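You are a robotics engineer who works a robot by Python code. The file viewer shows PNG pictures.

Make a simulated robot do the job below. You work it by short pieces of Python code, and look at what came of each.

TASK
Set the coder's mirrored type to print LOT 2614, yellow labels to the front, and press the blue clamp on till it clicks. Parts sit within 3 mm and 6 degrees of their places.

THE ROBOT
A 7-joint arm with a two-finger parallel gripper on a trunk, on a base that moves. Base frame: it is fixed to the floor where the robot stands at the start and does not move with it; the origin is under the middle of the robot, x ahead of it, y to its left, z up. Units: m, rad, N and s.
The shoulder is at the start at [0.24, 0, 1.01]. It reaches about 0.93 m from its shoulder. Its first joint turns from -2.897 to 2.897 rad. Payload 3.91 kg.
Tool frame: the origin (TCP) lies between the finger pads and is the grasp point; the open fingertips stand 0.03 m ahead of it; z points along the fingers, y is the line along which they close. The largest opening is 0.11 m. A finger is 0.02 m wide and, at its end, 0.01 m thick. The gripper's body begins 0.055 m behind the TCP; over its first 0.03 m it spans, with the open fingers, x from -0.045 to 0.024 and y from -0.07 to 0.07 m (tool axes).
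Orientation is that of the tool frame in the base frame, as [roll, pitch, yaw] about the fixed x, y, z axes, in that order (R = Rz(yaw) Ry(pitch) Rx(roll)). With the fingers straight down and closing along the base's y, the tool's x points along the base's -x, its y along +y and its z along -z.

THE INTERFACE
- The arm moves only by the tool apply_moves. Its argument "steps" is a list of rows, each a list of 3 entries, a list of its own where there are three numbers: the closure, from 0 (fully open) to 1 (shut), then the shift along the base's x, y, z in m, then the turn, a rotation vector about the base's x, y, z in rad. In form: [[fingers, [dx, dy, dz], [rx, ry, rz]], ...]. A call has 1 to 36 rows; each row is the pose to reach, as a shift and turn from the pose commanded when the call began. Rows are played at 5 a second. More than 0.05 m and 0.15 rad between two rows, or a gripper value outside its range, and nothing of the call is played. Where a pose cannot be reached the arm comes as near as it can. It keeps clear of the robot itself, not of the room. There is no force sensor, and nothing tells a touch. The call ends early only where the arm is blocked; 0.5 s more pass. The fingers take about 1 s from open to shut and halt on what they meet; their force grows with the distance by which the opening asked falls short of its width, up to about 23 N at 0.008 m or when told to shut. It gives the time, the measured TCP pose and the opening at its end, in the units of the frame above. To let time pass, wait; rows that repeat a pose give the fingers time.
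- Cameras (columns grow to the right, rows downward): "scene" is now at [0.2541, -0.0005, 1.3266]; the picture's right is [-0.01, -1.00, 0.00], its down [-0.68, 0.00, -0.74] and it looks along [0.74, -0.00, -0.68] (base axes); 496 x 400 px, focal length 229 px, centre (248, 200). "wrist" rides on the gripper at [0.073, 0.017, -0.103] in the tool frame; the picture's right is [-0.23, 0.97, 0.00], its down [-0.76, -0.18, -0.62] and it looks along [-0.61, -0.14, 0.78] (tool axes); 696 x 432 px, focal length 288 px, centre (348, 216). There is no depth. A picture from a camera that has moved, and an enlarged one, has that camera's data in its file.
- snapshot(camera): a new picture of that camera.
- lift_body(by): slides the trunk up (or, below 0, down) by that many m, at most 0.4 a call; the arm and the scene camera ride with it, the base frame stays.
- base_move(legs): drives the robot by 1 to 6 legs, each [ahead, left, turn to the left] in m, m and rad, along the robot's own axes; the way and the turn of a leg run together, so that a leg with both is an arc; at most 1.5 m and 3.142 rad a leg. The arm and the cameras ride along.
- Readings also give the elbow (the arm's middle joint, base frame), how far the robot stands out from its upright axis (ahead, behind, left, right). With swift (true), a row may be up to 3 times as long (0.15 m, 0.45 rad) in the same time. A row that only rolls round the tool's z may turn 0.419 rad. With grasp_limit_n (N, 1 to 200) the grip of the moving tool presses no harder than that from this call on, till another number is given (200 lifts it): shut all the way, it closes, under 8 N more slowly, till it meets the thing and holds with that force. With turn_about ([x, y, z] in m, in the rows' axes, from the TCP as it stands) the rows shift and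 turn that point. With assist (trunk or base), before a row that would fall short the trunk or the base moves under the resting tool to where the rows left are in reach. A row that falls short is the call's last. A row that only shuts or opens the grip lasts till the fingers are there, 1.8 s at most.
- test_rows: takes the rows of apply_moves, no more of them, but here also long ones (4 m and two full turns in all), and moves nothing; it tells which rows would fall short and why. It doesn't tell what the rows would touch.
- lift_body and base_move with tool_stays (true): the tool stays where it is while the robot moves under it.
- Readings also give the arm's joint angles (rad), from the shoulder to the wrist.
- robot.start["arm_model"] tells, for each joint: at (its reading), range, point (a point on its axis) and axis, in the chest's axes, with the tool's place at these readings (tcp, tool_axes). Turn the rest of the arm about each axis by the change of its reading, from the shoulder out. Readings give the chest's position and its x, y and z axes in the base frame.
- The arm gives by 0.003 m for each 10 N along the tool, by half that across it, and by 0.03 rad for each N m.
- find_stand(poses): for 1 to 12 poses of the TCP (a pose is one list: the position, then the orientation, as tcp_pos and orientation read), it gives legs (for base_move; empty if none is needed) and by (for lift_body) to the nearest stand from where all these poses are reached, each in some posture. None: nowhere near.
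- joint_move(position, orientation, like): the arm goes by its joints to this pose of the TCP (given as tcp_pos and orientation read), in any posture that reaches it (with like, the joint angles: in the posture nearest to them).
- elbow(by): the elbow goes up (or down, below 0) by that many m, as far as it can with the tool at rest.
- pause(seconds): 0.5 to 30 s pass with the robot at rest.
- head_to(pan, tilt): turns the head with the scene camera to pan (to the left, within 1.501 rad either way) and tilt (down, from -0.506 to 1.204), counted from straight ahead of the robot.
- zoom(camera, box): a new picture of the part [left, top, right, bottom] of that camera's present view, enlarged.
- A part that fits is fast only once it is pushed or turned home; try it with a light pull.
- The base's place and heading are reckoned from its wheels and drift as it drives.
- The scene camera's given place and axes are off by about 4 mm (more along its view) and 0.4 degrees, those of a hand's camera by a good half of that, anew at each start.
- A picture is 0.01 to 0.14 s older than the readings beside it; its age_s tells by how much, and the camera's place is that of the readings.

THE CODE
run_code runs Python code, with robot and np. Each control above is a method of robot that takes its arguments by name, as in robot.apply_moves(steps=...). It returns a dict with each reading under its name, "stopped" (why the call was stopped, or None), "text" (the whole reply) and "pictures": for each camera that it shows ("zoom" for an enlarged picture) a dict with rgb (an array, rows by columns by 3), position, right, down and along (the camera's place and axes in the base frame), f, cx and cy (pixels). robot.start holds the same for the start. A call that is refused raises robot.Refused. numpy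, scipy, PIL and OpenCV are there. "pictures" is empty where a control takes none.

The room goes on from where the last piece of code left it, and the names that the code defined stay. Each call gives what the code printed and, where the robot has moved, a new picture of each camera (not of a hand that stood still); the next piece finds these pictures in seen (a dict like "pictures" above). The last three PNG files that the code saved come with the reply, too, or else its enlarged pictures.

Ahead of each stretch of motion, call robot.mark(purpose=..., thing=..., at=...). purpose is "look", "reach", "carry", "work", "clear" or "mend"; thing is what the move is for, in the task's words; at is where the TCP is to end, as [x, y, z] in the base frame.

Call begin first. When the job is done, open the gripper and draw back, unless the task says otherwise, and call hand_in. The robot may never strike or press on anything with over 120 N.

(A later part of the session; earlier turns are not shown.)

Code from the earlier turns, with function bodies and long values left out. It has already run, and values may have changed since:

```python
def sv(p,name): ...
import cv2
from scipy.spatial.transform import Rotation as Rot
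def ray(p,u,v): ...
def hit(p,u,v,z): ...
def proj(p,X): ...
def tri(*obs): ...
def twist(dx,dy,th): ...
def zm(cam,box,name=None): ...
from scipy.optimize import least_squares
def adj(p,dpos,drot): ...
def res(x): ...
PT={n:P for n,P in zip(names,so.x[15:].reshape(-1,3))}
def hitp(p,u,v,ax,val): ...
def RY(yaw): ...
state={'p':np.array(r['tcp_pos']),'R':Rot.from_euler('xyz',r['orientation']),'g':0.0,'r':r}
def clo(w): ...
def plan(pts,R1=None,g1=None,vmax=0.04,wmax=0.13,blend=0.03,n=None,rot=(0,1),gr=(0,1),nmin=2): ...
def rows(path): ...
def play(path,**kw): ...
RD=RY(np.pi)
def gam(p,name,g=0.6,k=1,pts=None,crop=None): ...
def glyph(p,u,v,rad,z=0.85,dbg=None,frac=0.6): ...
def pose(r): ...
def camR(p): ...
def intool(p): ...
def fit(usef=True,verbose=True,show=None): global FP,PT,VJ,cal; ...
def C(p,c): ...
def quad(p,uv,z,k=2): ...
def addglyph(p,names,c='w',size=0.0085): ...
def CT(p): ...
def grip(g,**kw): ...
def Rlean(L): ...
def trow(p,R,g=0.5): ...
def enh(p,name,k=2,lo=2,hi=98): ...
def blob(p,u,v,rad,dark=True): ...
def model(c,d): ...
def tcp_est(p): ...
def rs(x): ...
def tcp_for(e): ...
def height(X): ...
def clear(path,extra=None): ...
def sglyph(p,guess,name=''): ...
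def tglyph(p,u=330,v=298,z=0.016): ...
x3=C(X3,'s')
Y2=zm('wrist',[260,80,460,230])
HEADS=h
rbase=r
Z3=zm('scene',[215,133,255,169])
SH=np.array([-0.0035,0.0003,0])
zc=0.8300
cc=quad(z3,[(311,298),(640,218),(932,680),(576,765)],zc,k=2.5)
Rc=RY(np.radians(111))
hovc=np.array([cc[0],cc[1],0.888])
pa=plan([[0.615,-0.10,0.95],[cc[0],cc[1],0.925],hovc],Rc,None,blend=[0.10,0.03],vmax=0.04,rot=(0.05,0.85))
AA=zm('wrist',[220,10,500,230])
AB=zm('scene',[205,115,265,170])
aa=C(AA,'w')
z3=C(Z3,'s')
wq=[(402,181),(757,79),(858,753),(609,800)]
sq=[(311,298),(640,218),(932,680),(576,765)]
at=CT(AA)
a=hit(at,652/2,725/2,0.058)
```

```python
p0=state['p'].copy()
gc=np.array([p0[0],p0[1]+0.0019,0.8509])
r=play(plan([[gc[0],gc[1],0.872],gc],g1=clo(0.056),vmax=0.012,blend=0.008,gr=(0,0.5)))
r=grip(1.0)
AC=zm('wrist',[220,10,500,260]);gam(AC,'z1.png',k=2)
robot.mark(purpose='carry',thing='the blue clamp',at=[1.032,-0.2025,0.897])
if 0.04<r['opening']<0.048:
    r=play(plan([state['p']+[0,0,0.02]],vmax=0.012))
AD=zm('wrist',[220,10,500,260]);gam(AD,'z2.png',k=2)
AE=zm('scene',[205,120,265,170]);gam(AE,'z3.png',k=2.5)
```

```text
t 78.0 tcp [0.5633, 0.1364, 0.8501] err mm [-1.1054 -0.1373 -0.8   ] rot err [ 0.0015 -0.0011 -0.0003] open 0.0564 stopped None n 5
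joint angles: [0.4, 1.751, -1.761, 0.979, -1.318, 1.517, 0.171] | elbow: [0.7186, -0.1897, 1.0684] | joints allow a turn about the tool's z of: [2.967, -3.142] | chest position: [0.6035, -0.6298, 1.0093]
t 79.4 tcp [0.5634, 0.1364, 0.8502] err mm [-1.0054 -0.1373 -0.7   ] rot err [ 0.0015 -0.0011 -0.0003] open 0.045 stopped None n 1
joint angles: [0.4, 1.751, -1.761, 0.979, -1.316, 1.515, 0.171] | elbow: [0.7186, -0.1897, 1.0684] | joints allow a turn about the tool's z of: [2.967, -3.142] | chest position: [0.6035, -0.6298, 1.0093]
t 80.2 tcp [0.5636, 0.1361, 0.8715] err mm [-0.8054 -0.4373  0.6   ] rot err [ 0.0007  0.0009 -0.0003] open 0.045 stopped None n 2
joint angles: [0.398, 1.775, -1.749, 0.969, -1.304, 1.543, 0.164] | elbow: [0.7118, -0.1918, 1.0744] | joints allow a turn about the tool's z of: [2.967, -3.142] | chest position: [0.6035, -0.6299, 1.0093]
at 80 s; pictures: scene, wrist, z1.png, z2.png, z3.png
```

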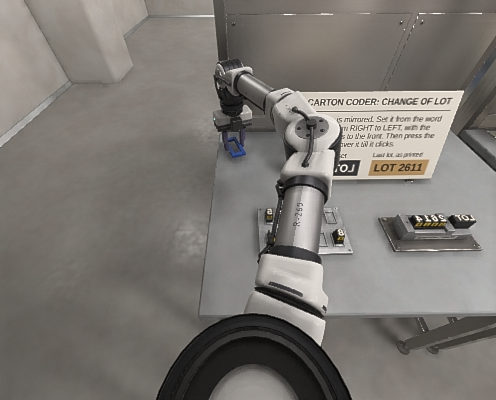

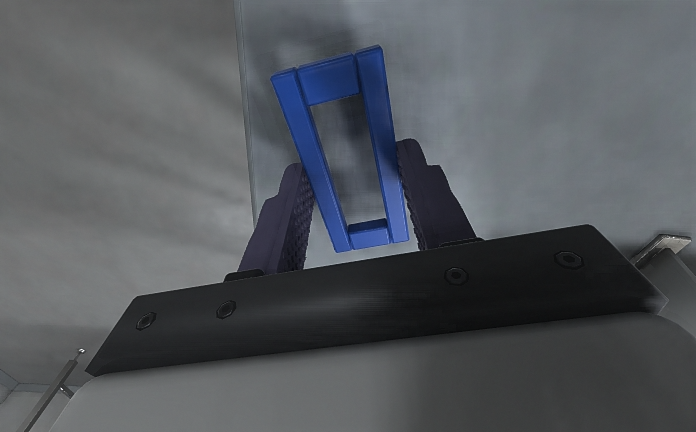

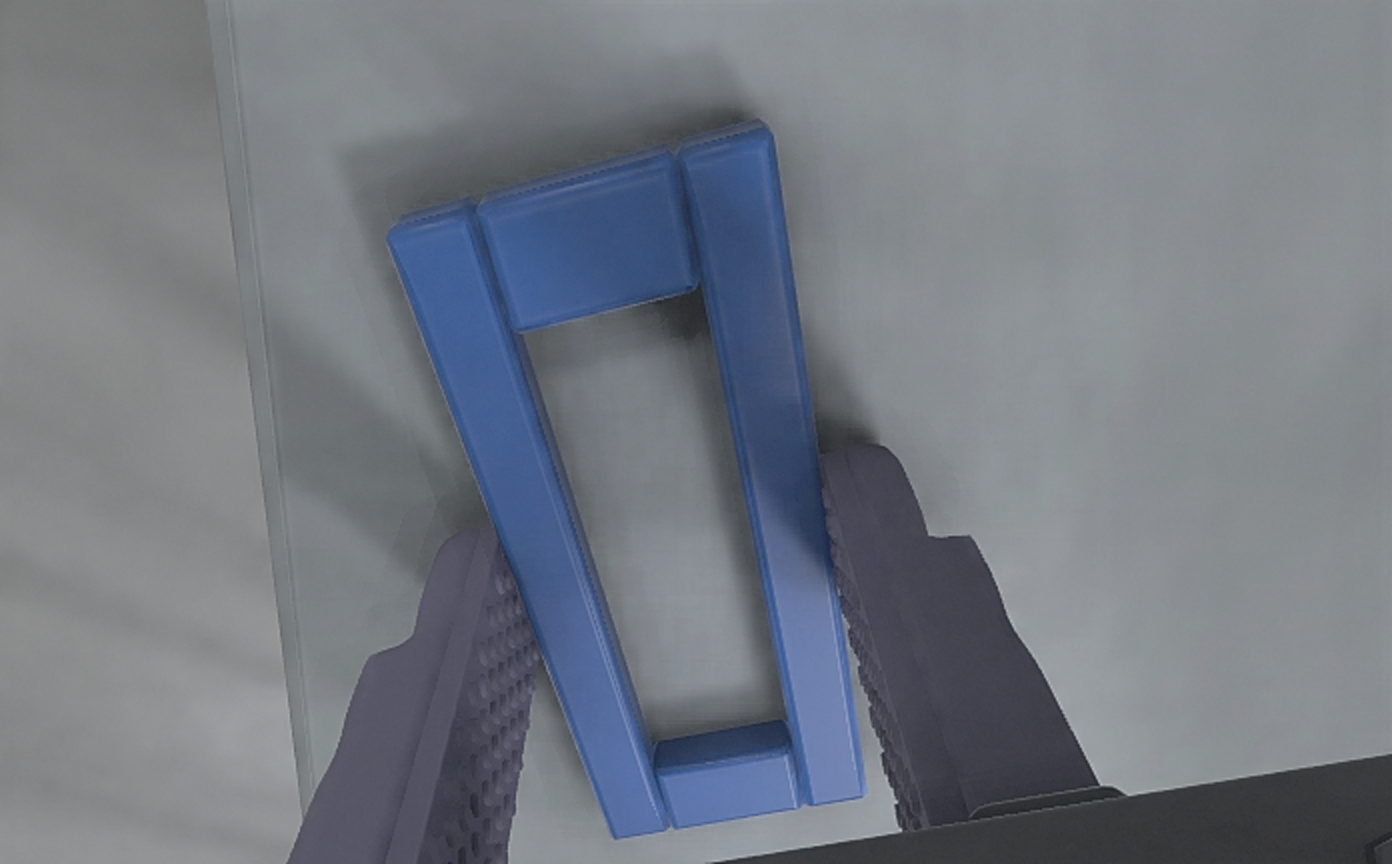

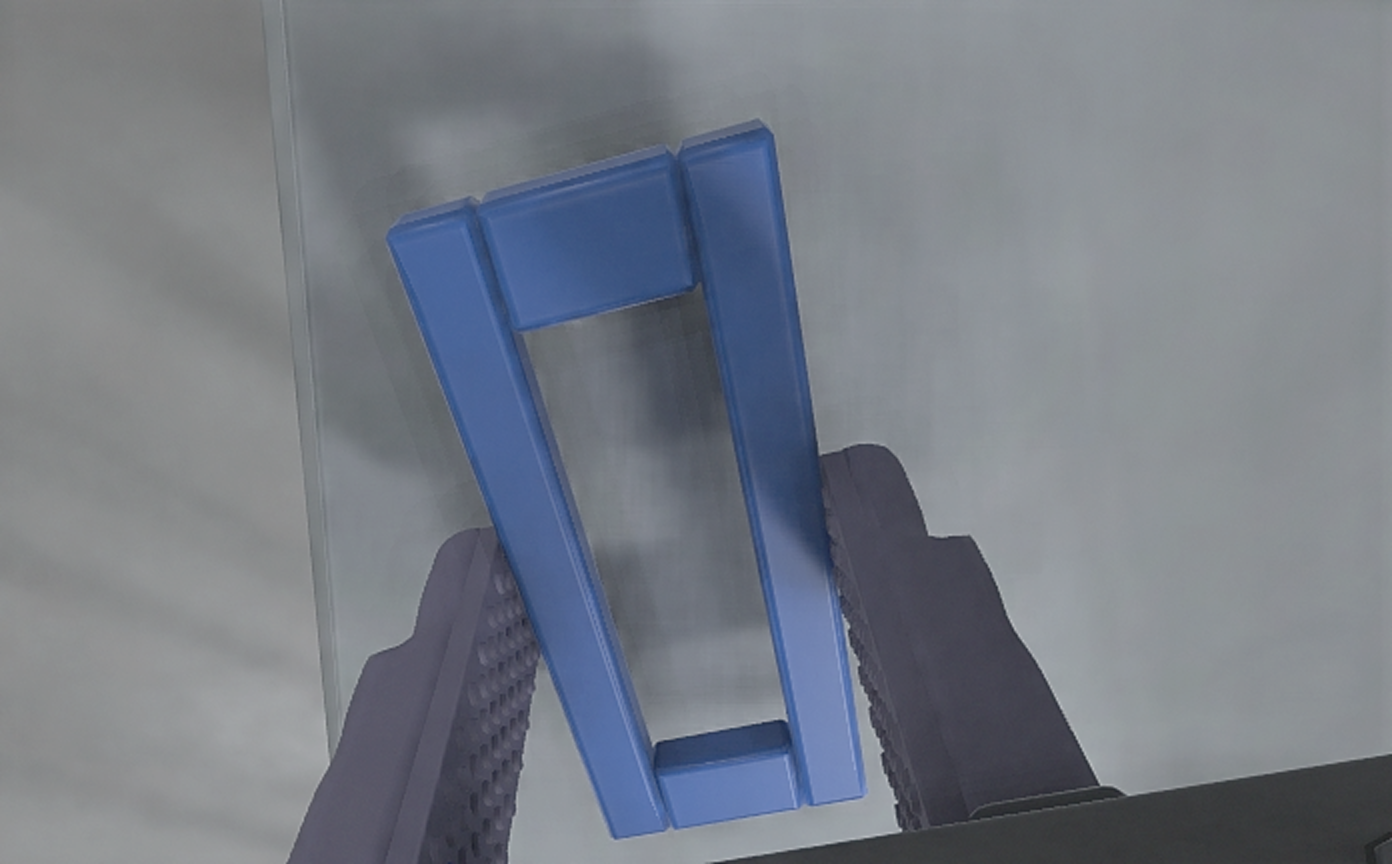

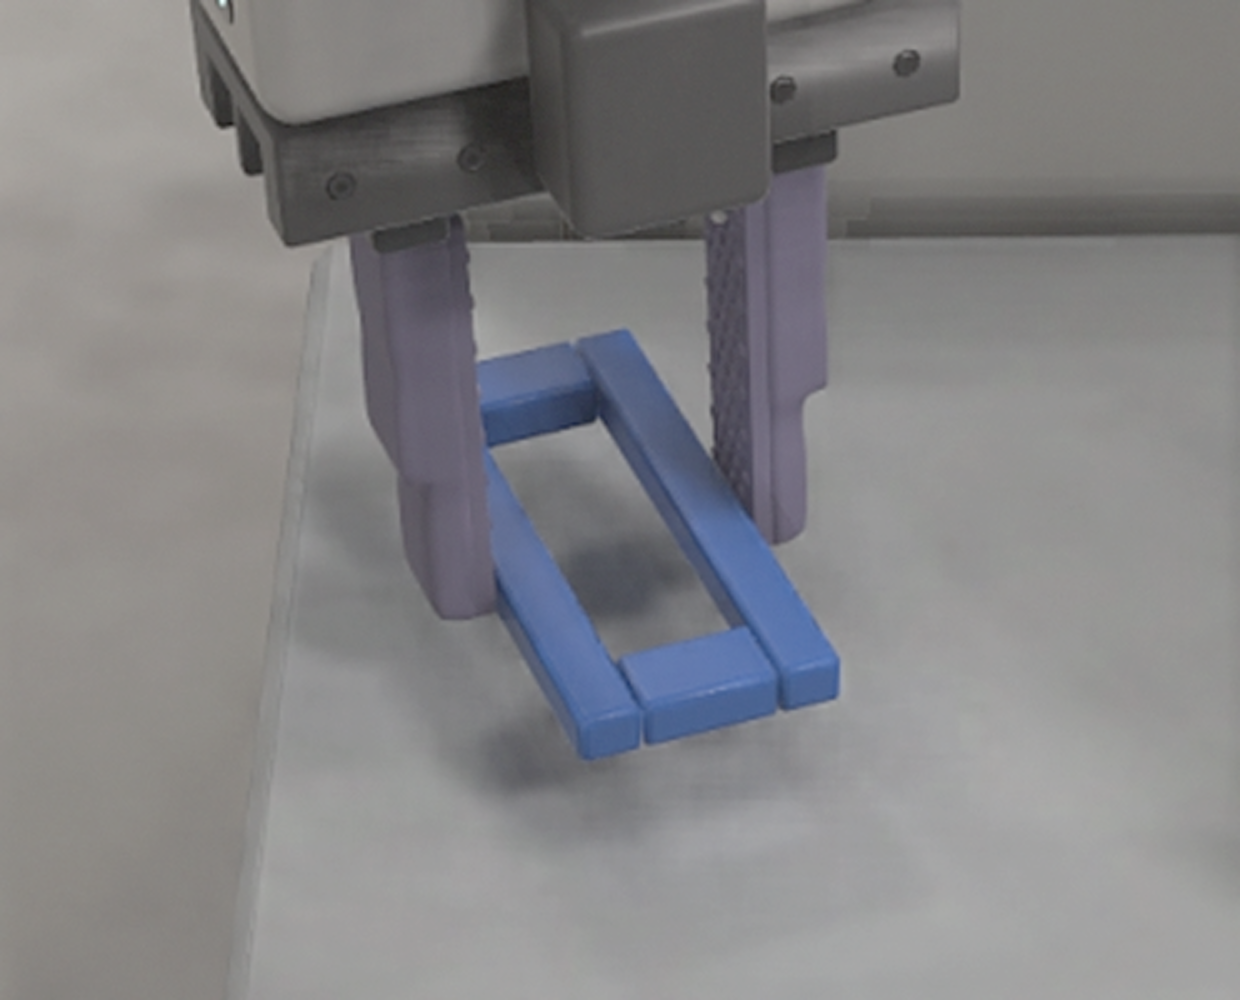

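```python
dt=CT(AD)
cq=[(386,234),(772,126),(866,797),(611,840)]
for zz in [0.022,0.0235]: ct=quad(dt,cq,zz)
quad(dt,[(517,333),(701,286),(793,745),(657,772)],0.0235)
hv=np.array([1.0352+SH[0]+ct[0],-0.2030+SH[1],0.920])
pa=plan([[0.57,0.125,0.925],[0.60,-0.17,0.935],[hv[0],hv[1],0.94],hv],RD,blend=[0.04,0.15,0.018],vmax=0.04,rot=(0.1,0.75))
print(len(pa));print(np.array([x[1] for x in pa]))
t=robot.test_rows(steps=rows(pa));print(t['text'])
```

```text
centre [0.0008 0.0001 0.022 ] sides mm [45.0, 102.9, 45.2, 102.5] angles [-0.6, 0.1, -0.1, 0.2]
centre [-0.0001 -0.0001  0.0235] sides mm [45.6, 104.2, 45.8, 103.7] angles [-0.6, 0.1, -0.1, 0.2]
centre [-0.0001  0.0003  0.0235] sides mm [23.3, 74.8, 23.4, 75.2] angles [-0.5, -0.2, -1.6, -0.1]
28
[[ 0.5647  0.136   0.8736]
 [ 0.5655  0.1343  0.8814]
 [ 0.5668  0.1312  0.8939]
 [ 0.5689  0.1233  0.9091]
 [ 0.5716  0.1066  0.922 ]
 [ 0.5743  0.0823  0.9264]
 [ 0.5772  0.0541  0.9274]
 [ 0.5804  0.0231  0.9285]
 [ 0.5838 -0.0103  0.9296]
 [ 0.5883 -0.0456  0.9308]
 [ 0.5984 -0.0814  0.9321]
 [ 0.6162 -0.1154  0.9333]
 [ 0.6429 -0.144   0.9345]
 [ 0.6768 -0.1644  0.9355]
 [ 0.7145 -0.1764  0.9363]
 [ 0.7534 -0.1816  0.9368]
 [ 0.7918 -0.1845  0.9372]
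 [ 0.829  -0.1873  0.9377]
 [ 0.8645 -0.19    0.9381]
 [ 0.898  -0.1926  0.9385]
 [ 0.9291 -0.1949  0.9388]
 [ 0.9573 -0.1971  0.9391]
 [ 0.9824 -0.199   0.9394]
 [ 1.0037 -0.2006  0.9397]
 [ 1.021  -0.2019  0.9389]
 [ 1.0302 -0.2026  0.9307]
 [ 1.0316 -0.2027  0.9228]
 [ 1.0316 -0.2027  0.92  ]]
every row is in reach
at 80 s; pictures: scene, wrist
```

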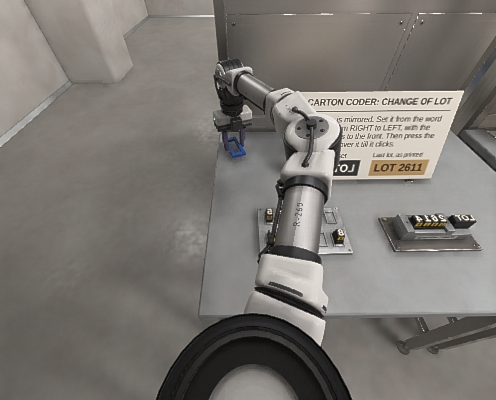

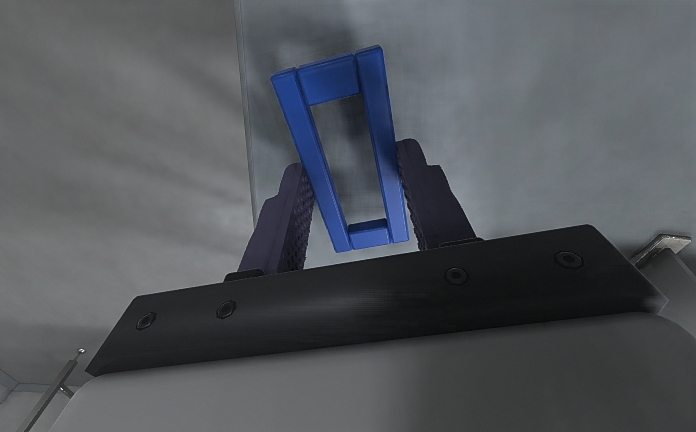

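```python
r=play(pa)
AF=zm('wrist',[220,10,500,260]);gam(AF,'z1.png',k=2)
AG=zm('scene',[385,185,495,260]);gam(AG,'z2.png',k=2.5)
```

```text
t 86.2 tcp [1.0312, -0.2039, 0.9195] err mm [-0.4463 -1.2    -0.5   ] rot err [-0.0016 -0.001  -0.0046] open 0.045 stopped None n 28
joint angles: [1.716, 1.726, -1.419, 1.613, -1.41, 1.716, -1.663] | elbow: [0.9645, -0.5519, 1.0681] | joints allow a turn about the tool's z of: [3.665, -1.222] | chest position: [0.6031, -0.6296, 1.0069]
at 86 s; pictures: scene, wrist, z1.png, z2.png
```

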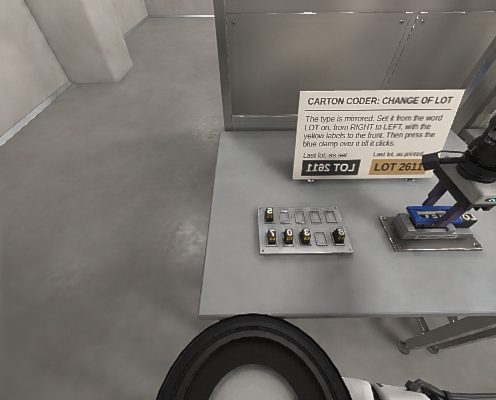

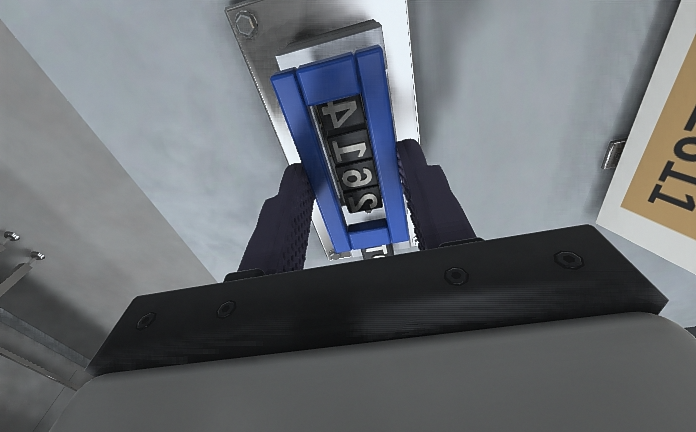

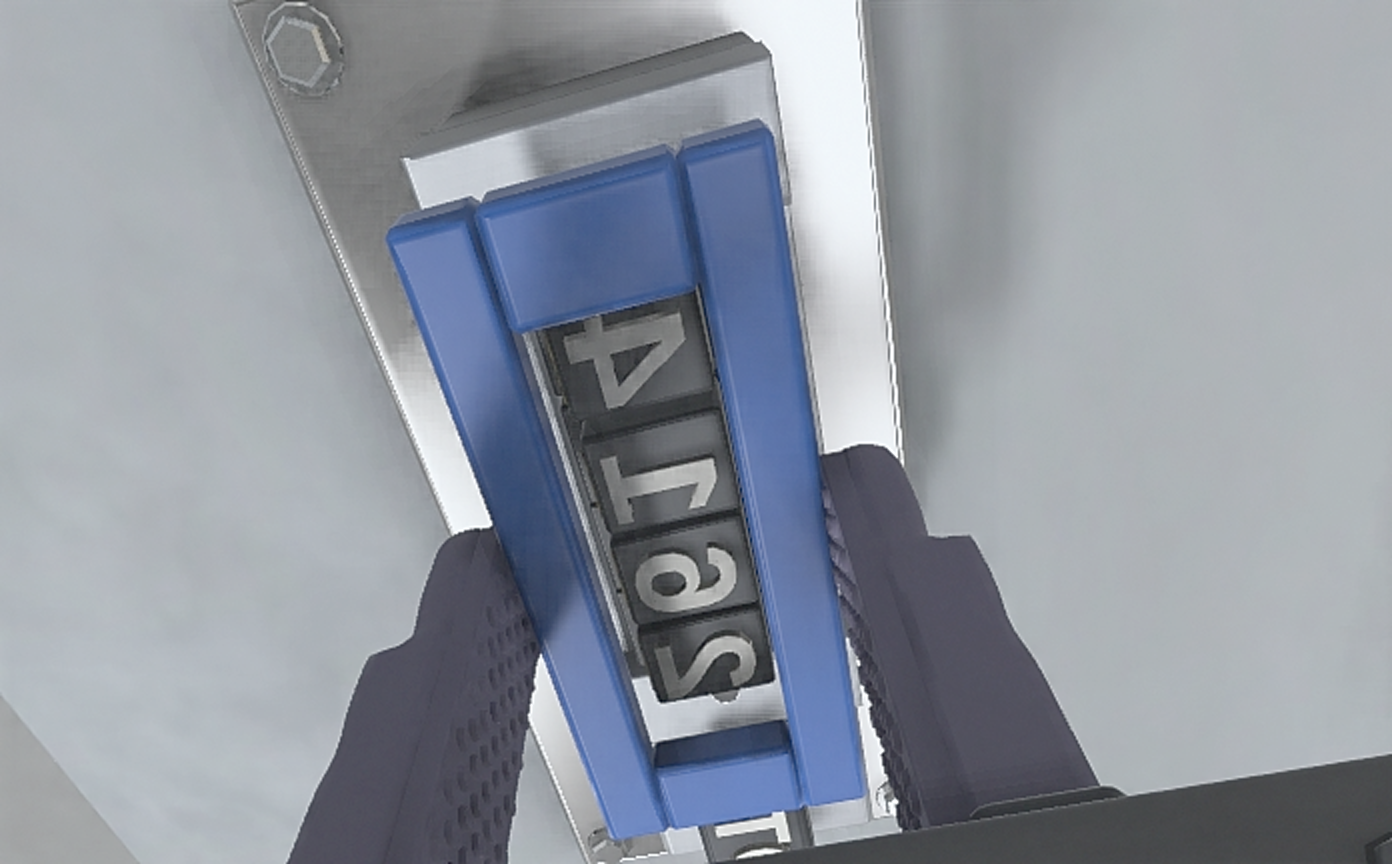

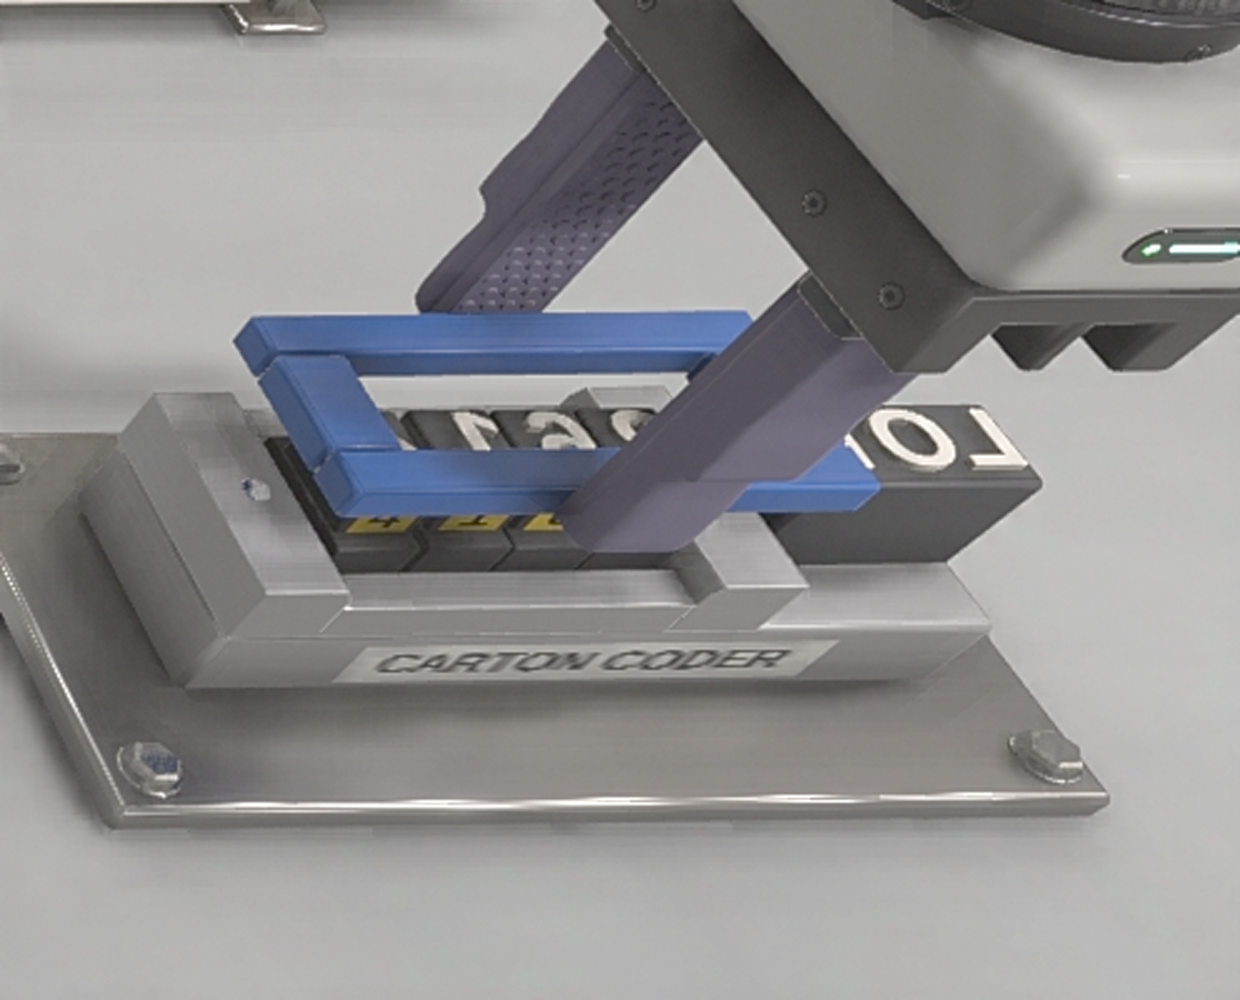

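```python
AH=zm('wrist',[295,90,425,230]);gam(AH,'z1.png',g=0.45,k=2.4)
y2=C(Y2,'w')
zh=0.8797
ref={'1lf':(611,510),'1lb':(783,472),'6lf':(643,633),'6lb':(806,597),'2lf':(671,738),'2lb':(826,706),'2rf':(692,826),'2rb':(846,799),'4lf':(571,366),'4lb':(752,323),'4rf':(605,487),'4rb':(778,449)}
REF={k:hit(y2,u/2,v/2,zh) for k,(u,v) in ref.items()}
for k in REF: print(k,REF[k])
```

```text
1lf [ 1.019  -0.2134  0.8797]
1lb [ 1.0188 -0.1923  0.8797]
6lf [ 1.0372 -0.2137  0.8797]
6lb [ 1.0368 -0.1925  0.8797]
2lf [ 1.0545 -0.2138  0.8797]
2lb [ 1.0541 -0.1928  0.8797]
2rf [ 1.0702 -0.2143  0.8797]
2rb [ 1.0705 -0.1926  0.8797]
4lf [ 0.9999 -0.2135  0.8797]
4lb [ 0.9997 -0.1924  0.8797]
4rf [ 1.0158 -0.2134  0.8797]
4rb [ 1.0157 -0.1923  0.8797]
at 86 s; pictures: z1.png
```

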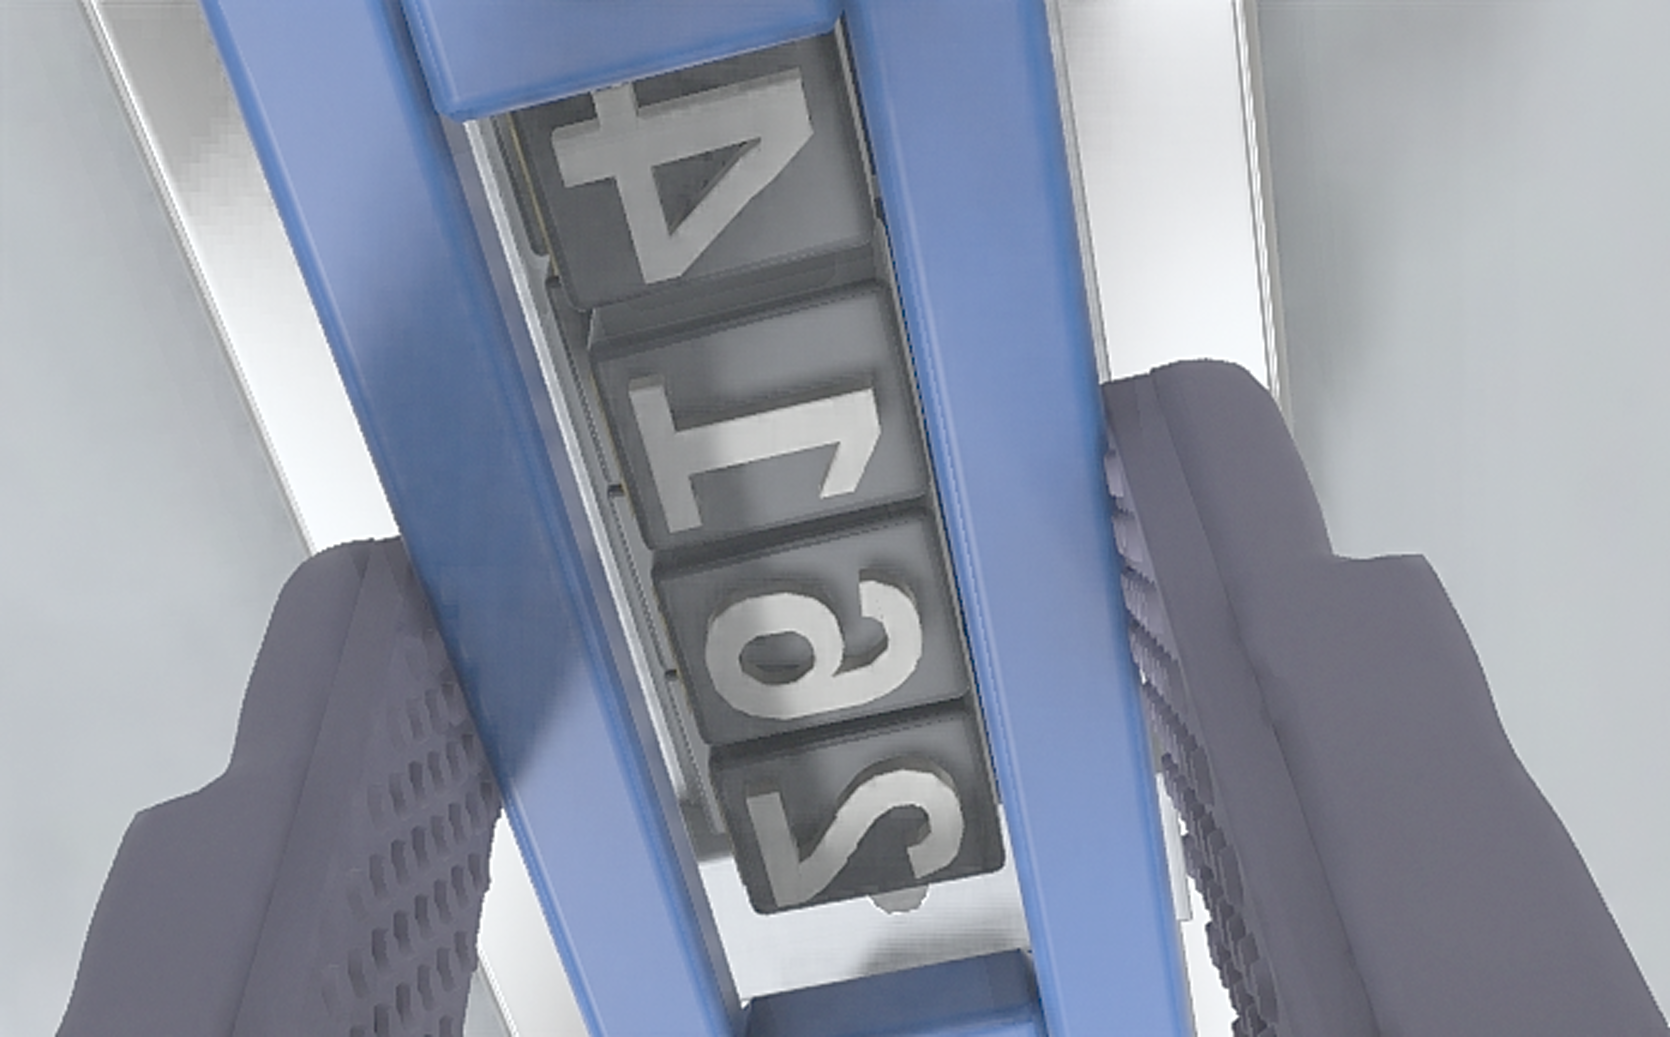

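```python
ht=CT(AH);ft=CT(AF)
ob=[(ht,REF[k],(u/2.4,v/2.4)) for k,(u,v) in {'1lf':(589,347),'1lb':(885,283),'6lf':(652,572),'6lb':(929,508),'2lf':(710,757),'2lb':(970,703),'2rf':(756,916),'2rb':(1006,869),'4rf':(579,313),'4rb':(875,243)}.items()]
ob+=[(ft,PT[k],(u/2,v/2)) for k,(u,v) in {'LFL':(402,160),'LBL':(771,55),'LBR':(793,206)}.items()]
def pnp(ob,x0):
    def rs(x):
        R=Rot.from_rotvec(x[3:])*RD
        return np.r_[np.concatenate([proj(c,R.inv().apply(P-x[:3]))-uv for c,P,uv in ob])/1.2,x[3:]/0.004]
    s=least_squares(rs,x0,x_scale=.001);print('tool in coder frame',s.x,np.abs(s.fun).max());return s.x
xx=pnp(ob,np.r_[1.035,-0.203,0.92,0,0,0])
Rw=Rot.from_rotvec(xx[3:])*RD
print('heads centre in tool',Rw.inv().apply(HEADS-xx[:3]))
print('head edges in tool',[ (k,hit(ht,*uv,xx[2]-zh)) for k,(c,P,uv) in zip(['1lf','1lb','6lf','6lb','2lf','2lb','2rf','2rb','4rf','4rb'],ob)])
for zz in [0.0225,0.0305]: print('window edges',zz,[hit(ht,u/2.4,v/2.4,zz) for u,v in [(464,122),(740,1000),(838,32),(1030,950),(905,290),(975,660)]])
```

```text
tool in coder frame [ 1.0342 -0.2031  0.92   -0.0015 -0.     -0.0057] 3.208679972822542
heads centre in tool [-0.0009 -0.      0.0403]
head edges in tool [('1lf', array([ 0.0156, -0.0104,  0.0403])), ('1lb', array([0.0153, 0.0107, 0.0403])), ('6lf', array([-0.0027, -0.0106,  0.0403])), ('6lb', array([-0.0022,  0.0106,  0.0403])), ('2lf', array([-0.0199, -0.0104,  0.0403])), ('2lb', array([-0.0197,  0.0108,  0.0403])), ('2rf', array([-0.0366, -0.0105,  0.0403])), ('2rb', array([-0.0366,  0.011 ,  0.0403])), ('4rf', array([ 0.0181, -0.0104,  0.0403])), ('4rb', array([0.0182, 0.0106, 0.0403]))]
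window edges 0.0225 [array([ 0.0374, -0.0106,  0.0225]), array([-0.0306, -0.0105,  0.0225]), array([0.0373, 0.0113, 0.0225]), array([-0.0309,  0.0119,  0.0225]), array([0.0218, 0.0122, 0.0225]), array([-0.0048,  0.0121,  0.0225])]
window edges 0.0305 [array([ 0.0351, -0.0121,  0.0305]), array([-0.0373, -0.012 ,  0.0305]), array([0.035 , 0.0111, 0.0305]), array([-0.0375,  0.0118,  0.0305]), array([0.0185, 0.0121, 0.0305]), array([-0.0098,  0.0119,  0.0305])]
at 86 s; pictures: none, as the robot has not moved
```

```python
p0=state['p'].copy()
r=play(plan([p0+[0.0009,0.0001,-0.006],p0+[0.0009,0.0001,-0.0228]],vmax=0.006,blend=0.003))
AI=zm('wrist',[220,10,500,260]);gam(AI,'z1.png',k=2)
AJ=zm('scene',[390,195,480,255]);gam(AJ,'z2.png',k=2.5)
```

```text
t 87.5 tcp [1.032, -0.2024, 0.8984] err mm [-0.5463  0.2     1.2   ] rot err [ 0.0006 -0.001  -0.0046] open 0.045 stopped None n 6
joint angles: [1.721, 1.698, -1.447, 1.627, -1.436, 1.686, -1.662] | elbow: [0.9655, -0.552, 1.0563] | joints allow a turn about the tool's z of: [4.363, -1.222] | chest position: [0.603, -0.6297, 1.007]
at 87 s; pictures: scene, wrist, z1.png, z2.png
```

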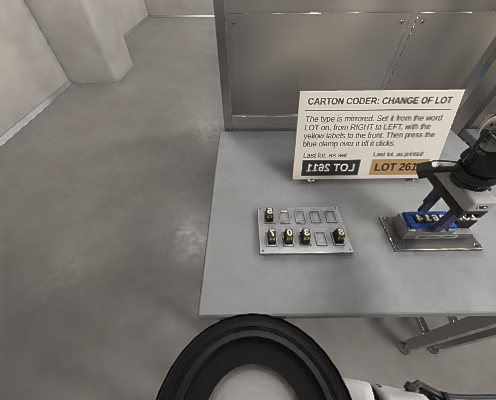

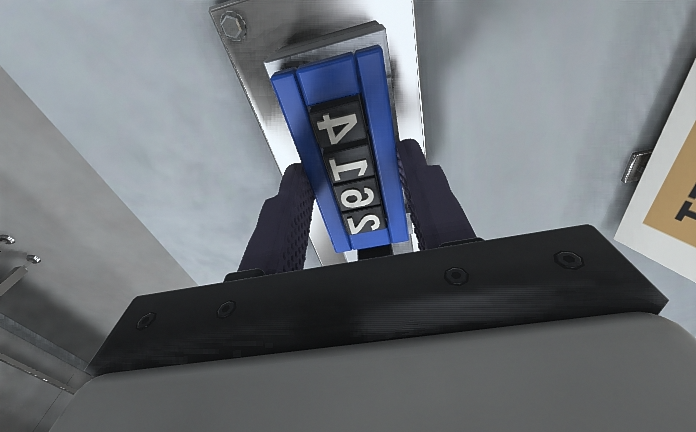

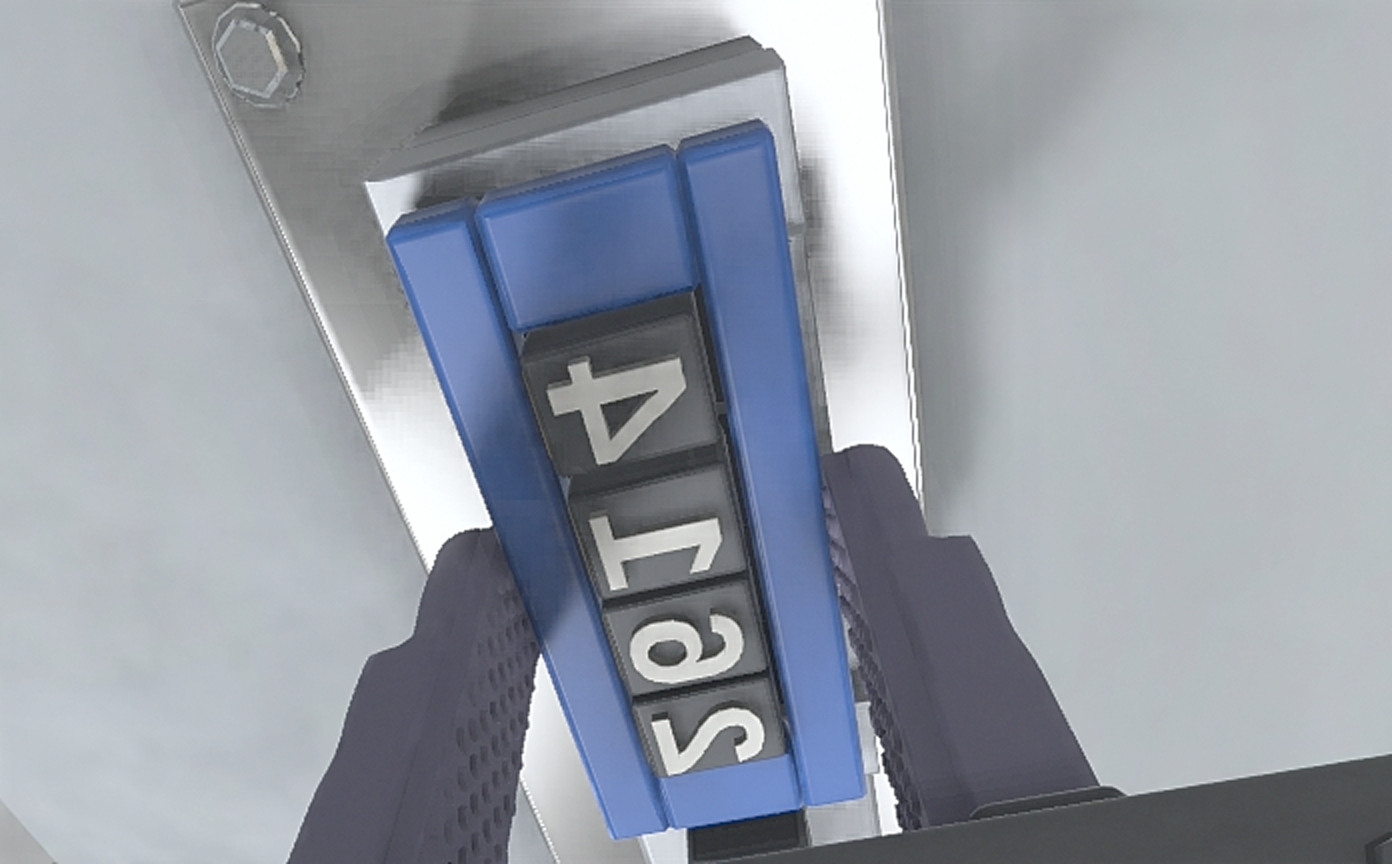

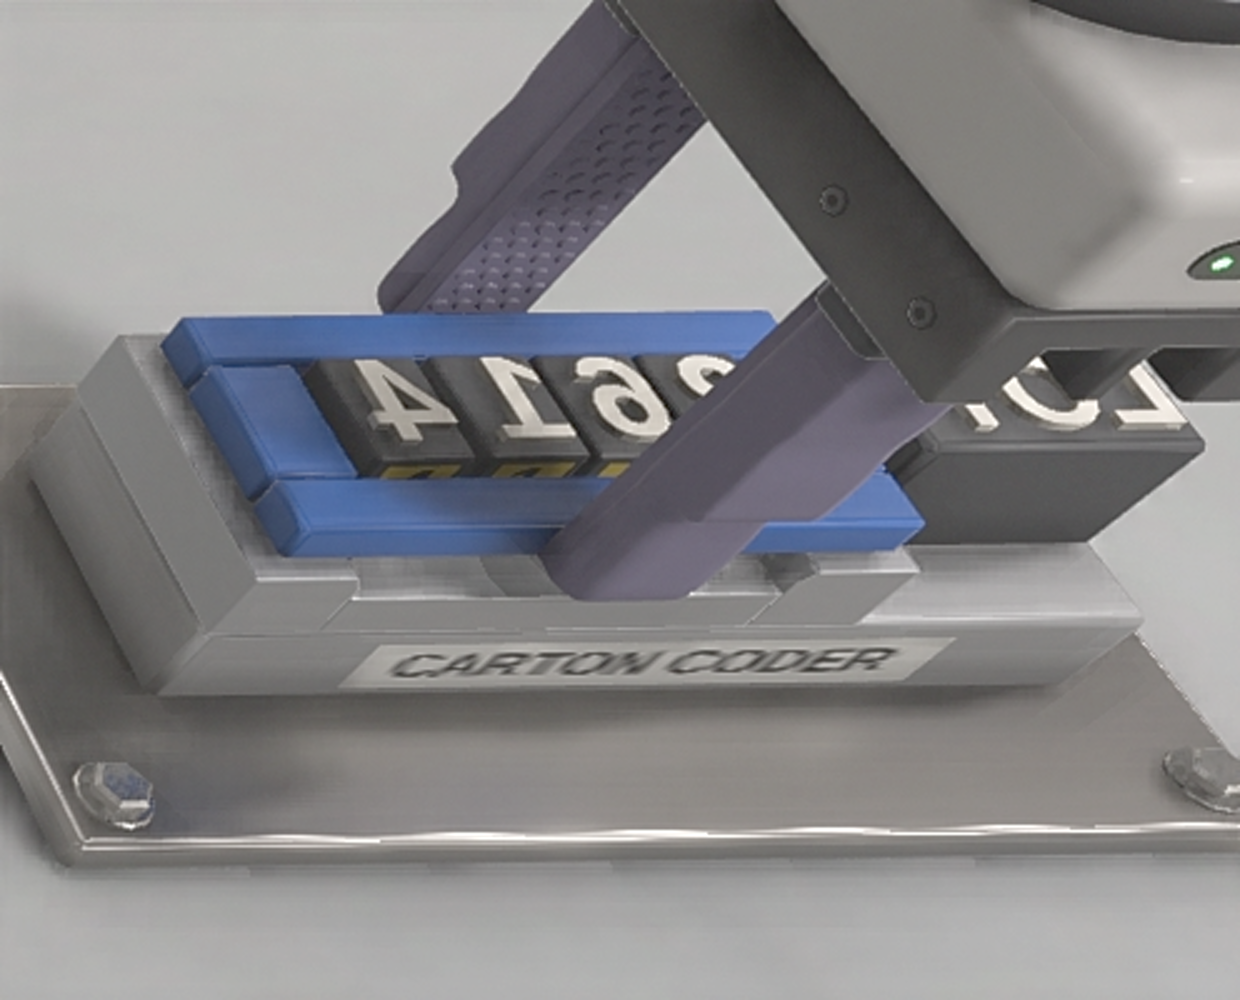

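```python
it=CT(AI)
ob=[(it,PT[k],(u/2,v/2)) for k,(u,v) in {'LFL':(364,183),'LBL':(783,63),'LBR':(806,224),'RBL':(869,703),'RBR':(879,772)}.items()]
ob+=[(it,REF[k],(u/2,v/2)) for k,(u,v) in {'1lf':(569,495),'1lb':(723,465),'6lf':(604,609),'6lb':(749,579),'2lf':(635,703),'2lb':(770,676),'4lf':(522,363),'4lb':(688,314)}.items()]
xx=pnp(ob,np.r_[1.035,-0.203,0.897,0,0,0])
aj=C(AJ,'s');yf=hit(aj,255/2.5,580/2.5,0.8656)[1];print('block front y',yf)
print('clamp front face',hitp(aj,290/2.5,557/2.5,1,yf+0.003),hitp(aj,308/2.5,527/2.5,1,yf+0.003),hitp(aj,903/2.5,550/2.5,1,yf+0.003))
p_touch=state['p'].copy()
robot.mark(purpose='work',thing='the blue clamp',at=[float(p_touch[0]),float(p_touch[1]),0.895])
r=play(plan([p_touch+[0,0,-0.008]],n=4))
AK=zm('wrist',[220,10,500,260]);gam(AK,'z1.png',k=2)
AL=zm('scene',[390,195,480,255]);gam(AL,'z2.png',k=2.5)
```

```text
tool in coder frame [ 1.0356 -0.2029  0.8984 -0.0008  0.0003 -0.0065] 1.9194463526067078
block front y -0.22819608311938538
clamp front face [ 0.982  -0.2252  0.8678] [ 0.9802 -0.2252  0.8768] [ 1.0859 -0.2252  0.8673]
t 88.3 tcp [1.0316, -0.2027, 0.8974] err mm [-0.9463 -0.1     8.2   ] rot err [ 0.0036 -0.002  -0.0056] open 0.045 stopped None n 4
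joint angles: [1.719, 1.695, -1.449, 1.627, -1.44, 1.682, -1.663] | elbow: [0.9616, -0.5516, 1.0573] | joints allow a turn about the tool's z of: [4.712, -1.222] | chest position: [0.6029, -0.6302, 1.0088]
at 88 s; pictures: scene, wrist, z1.png, z2.png
```

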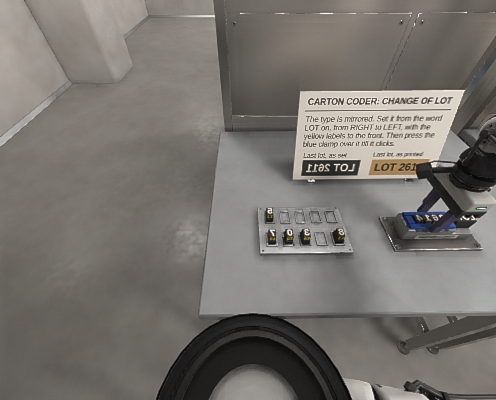

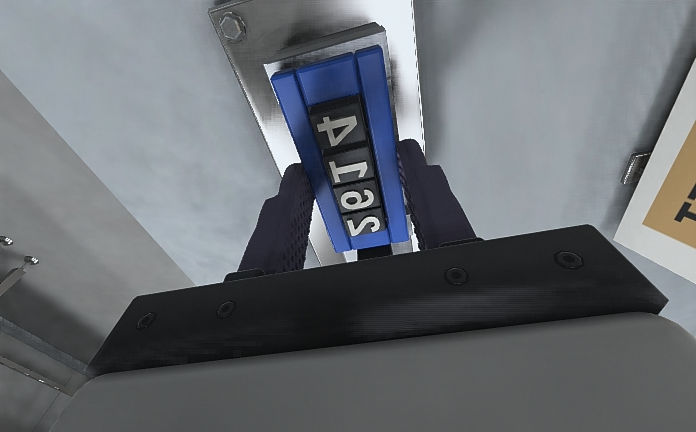

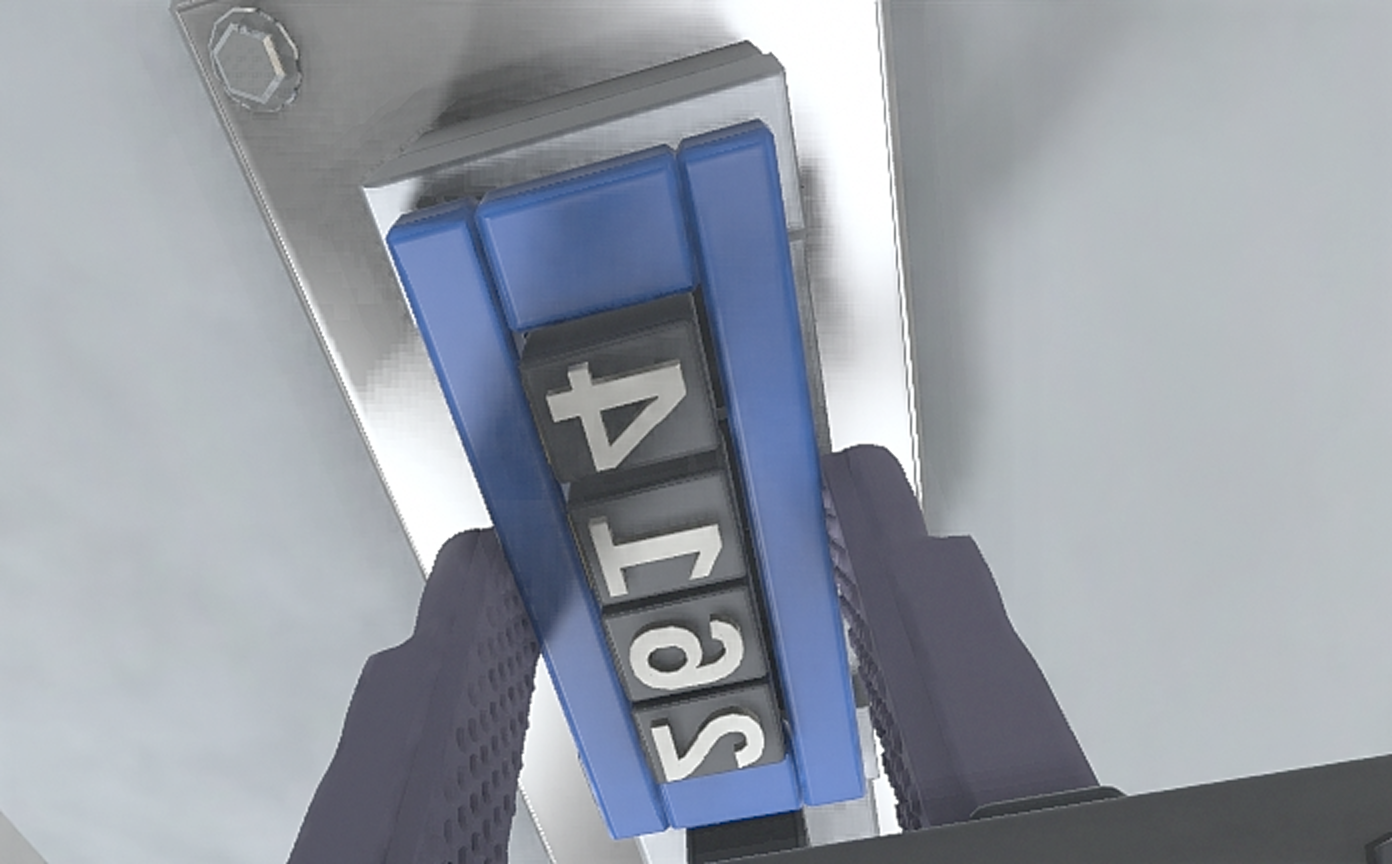

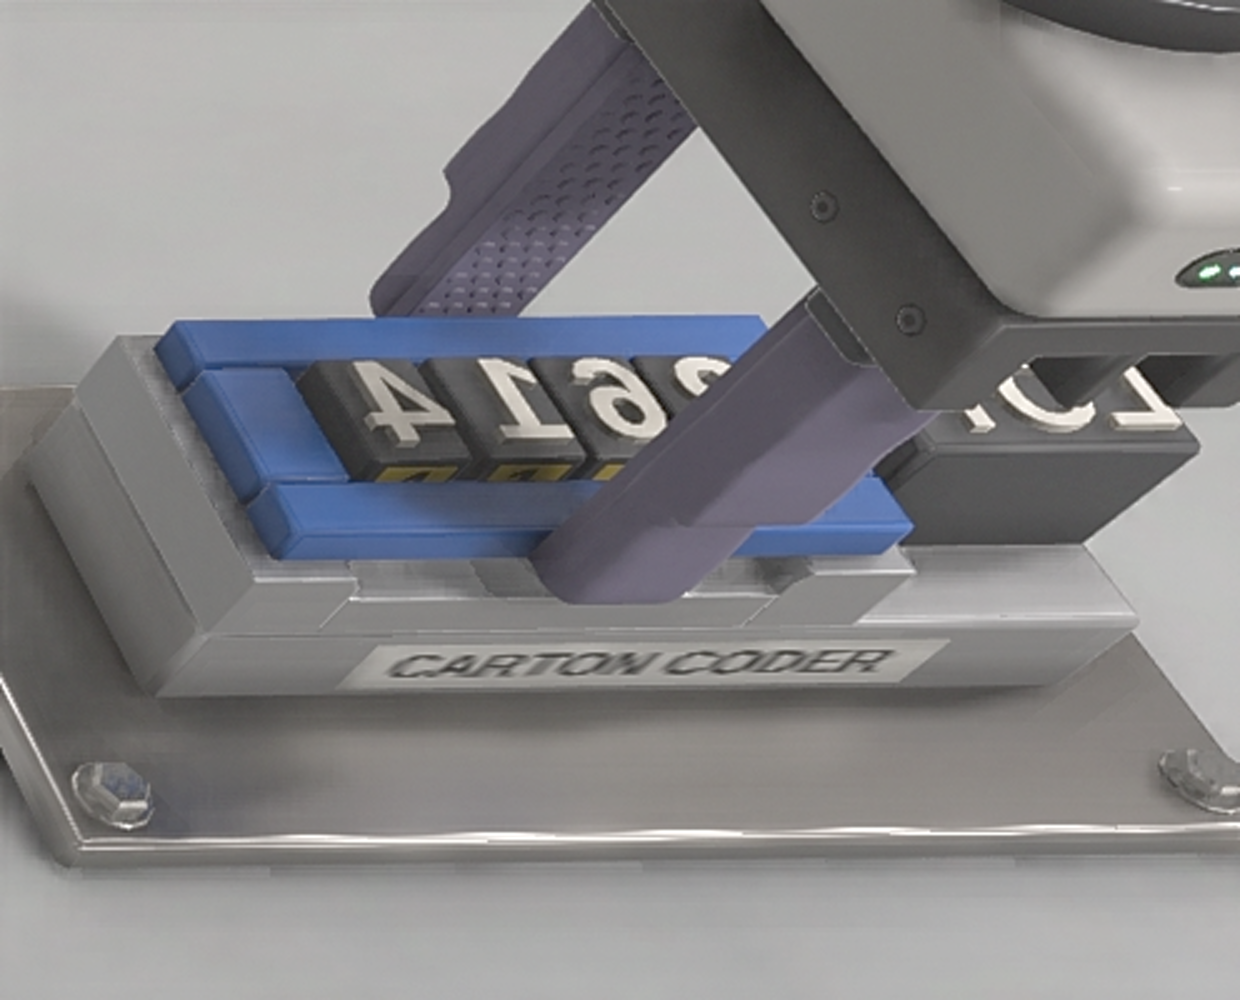

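```python
def track(pa_,pb_,pts,h=14):
    A=cv2.cvtColor(pa_['rgb'],cv2.COLOR_RGB2GRAY);B=cv2.cvtColor(pb_['rgb'],cv2.COLOR_RGB2GRAY)
    P=np.array(pts,np.float32).reshape(-1,1,2)-0.5
    Q,st,er=cv2.calcOpticalFlowPyrLK(A,B,P,None,winSize=(h,h),maxLevel=2)
    return Q.reshape(-1,2)+0.5
obI=[o for o in ob]
# glyph features of the fixed type, lifted to the coder frame from picture AI
def feats(p,x):
    g=cv2.cvtColor(p['rgb'],cv2.COLOR_RGB2GRAY);m=np.zeros_like(g)
    cv2.fillPoly(m,[np.array([[268,185],[345,165],[385,365],[335,380]],np.int32)],255)
    f=cv2.goodFeaturesToTrack(g,40,0.05,5,mask=m).reshape(-1,2)+0.5
    R=Rot.from_rotvec(x[3:])*RD;c=CT(p);out=[]
    for u,v in f:
        o,d=ray(c,u,v);o=R.apply(o)+x[:3];d=R.apply(d);out.append(o+d*(0.8812-o[2])/d[2])
    return f,np.array(out)
xI=xx.copy();fI,FI=feats(AI,xI)
blk=[(PT[k],(u/2,v/2)) for k,(u,v) in {'LFL':(364,183),'LBL':(783,63)}.items()]
def where(p):
    q=track(AI,p,fI);c=CT(p)
    R=Rot.from_rotvec(xI[3:])*RD;cI=CT(AI)
    B=[]
    for P,uv in blk:
        o,d=ray(cI,*uv);o=R.apply(o)+xI[:3];d=R.apply(d);B.append(o+d*(0.8656-o[2])/d[2])
    qb=track(AI,p,[b[1] for b in blk])
    def rs(x):
        R=Rot.from_rotvec(x[3:])*RD
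        return np.r_[(proj(c,R.inv().apply(np.r_[FI,B]-x[:3]))-np.r_[q,qb]).ravel()/0.3,(x[3:]-xI[3:])/0.003]
    s=least_squares(rs,xI,x_scale=.001,loss='soft_l1');print('tool in coder frame',s.x)
    print('clamp shift in hand (px)',(track(AI,p,[(195,117),(385,65),(308,416),(430,397),(260,165)])-np.array([(195,117),(385,65),(308,416),(430,397),(260,165)])).round(2).tolist())
    return s.x
where(AI);where(AK)
AM=zm('scene',[392,207,432,239]);gam(AM,'z1.png',k=2.5)
AN=zm('wrist',[255,15,405,110]);gam(AN,'z2.png',k=2)
```

```text
tool in coder frame [ 1.0356 -0.2029  0.8984 -0.0008  0.0003 -0.0065]
clamp shift in hand (px) [[0.0, 0.0], [0.0, 0.0], [0.0, 0.0], [0.0, 0.0], [0.0, 0.0]]
tool in coder frame [ 1.0352 -0.2028  0.8975  0.0014  0.0011 -0.0063]
clamp shift in hand (px) [[-0.97, 1.79], [0.13, 0.07], [0.03, 0.05], [-0.62, 0.14], [0.2, 0.12]]
at 88 s; pictures: z1.png, z2.png
```

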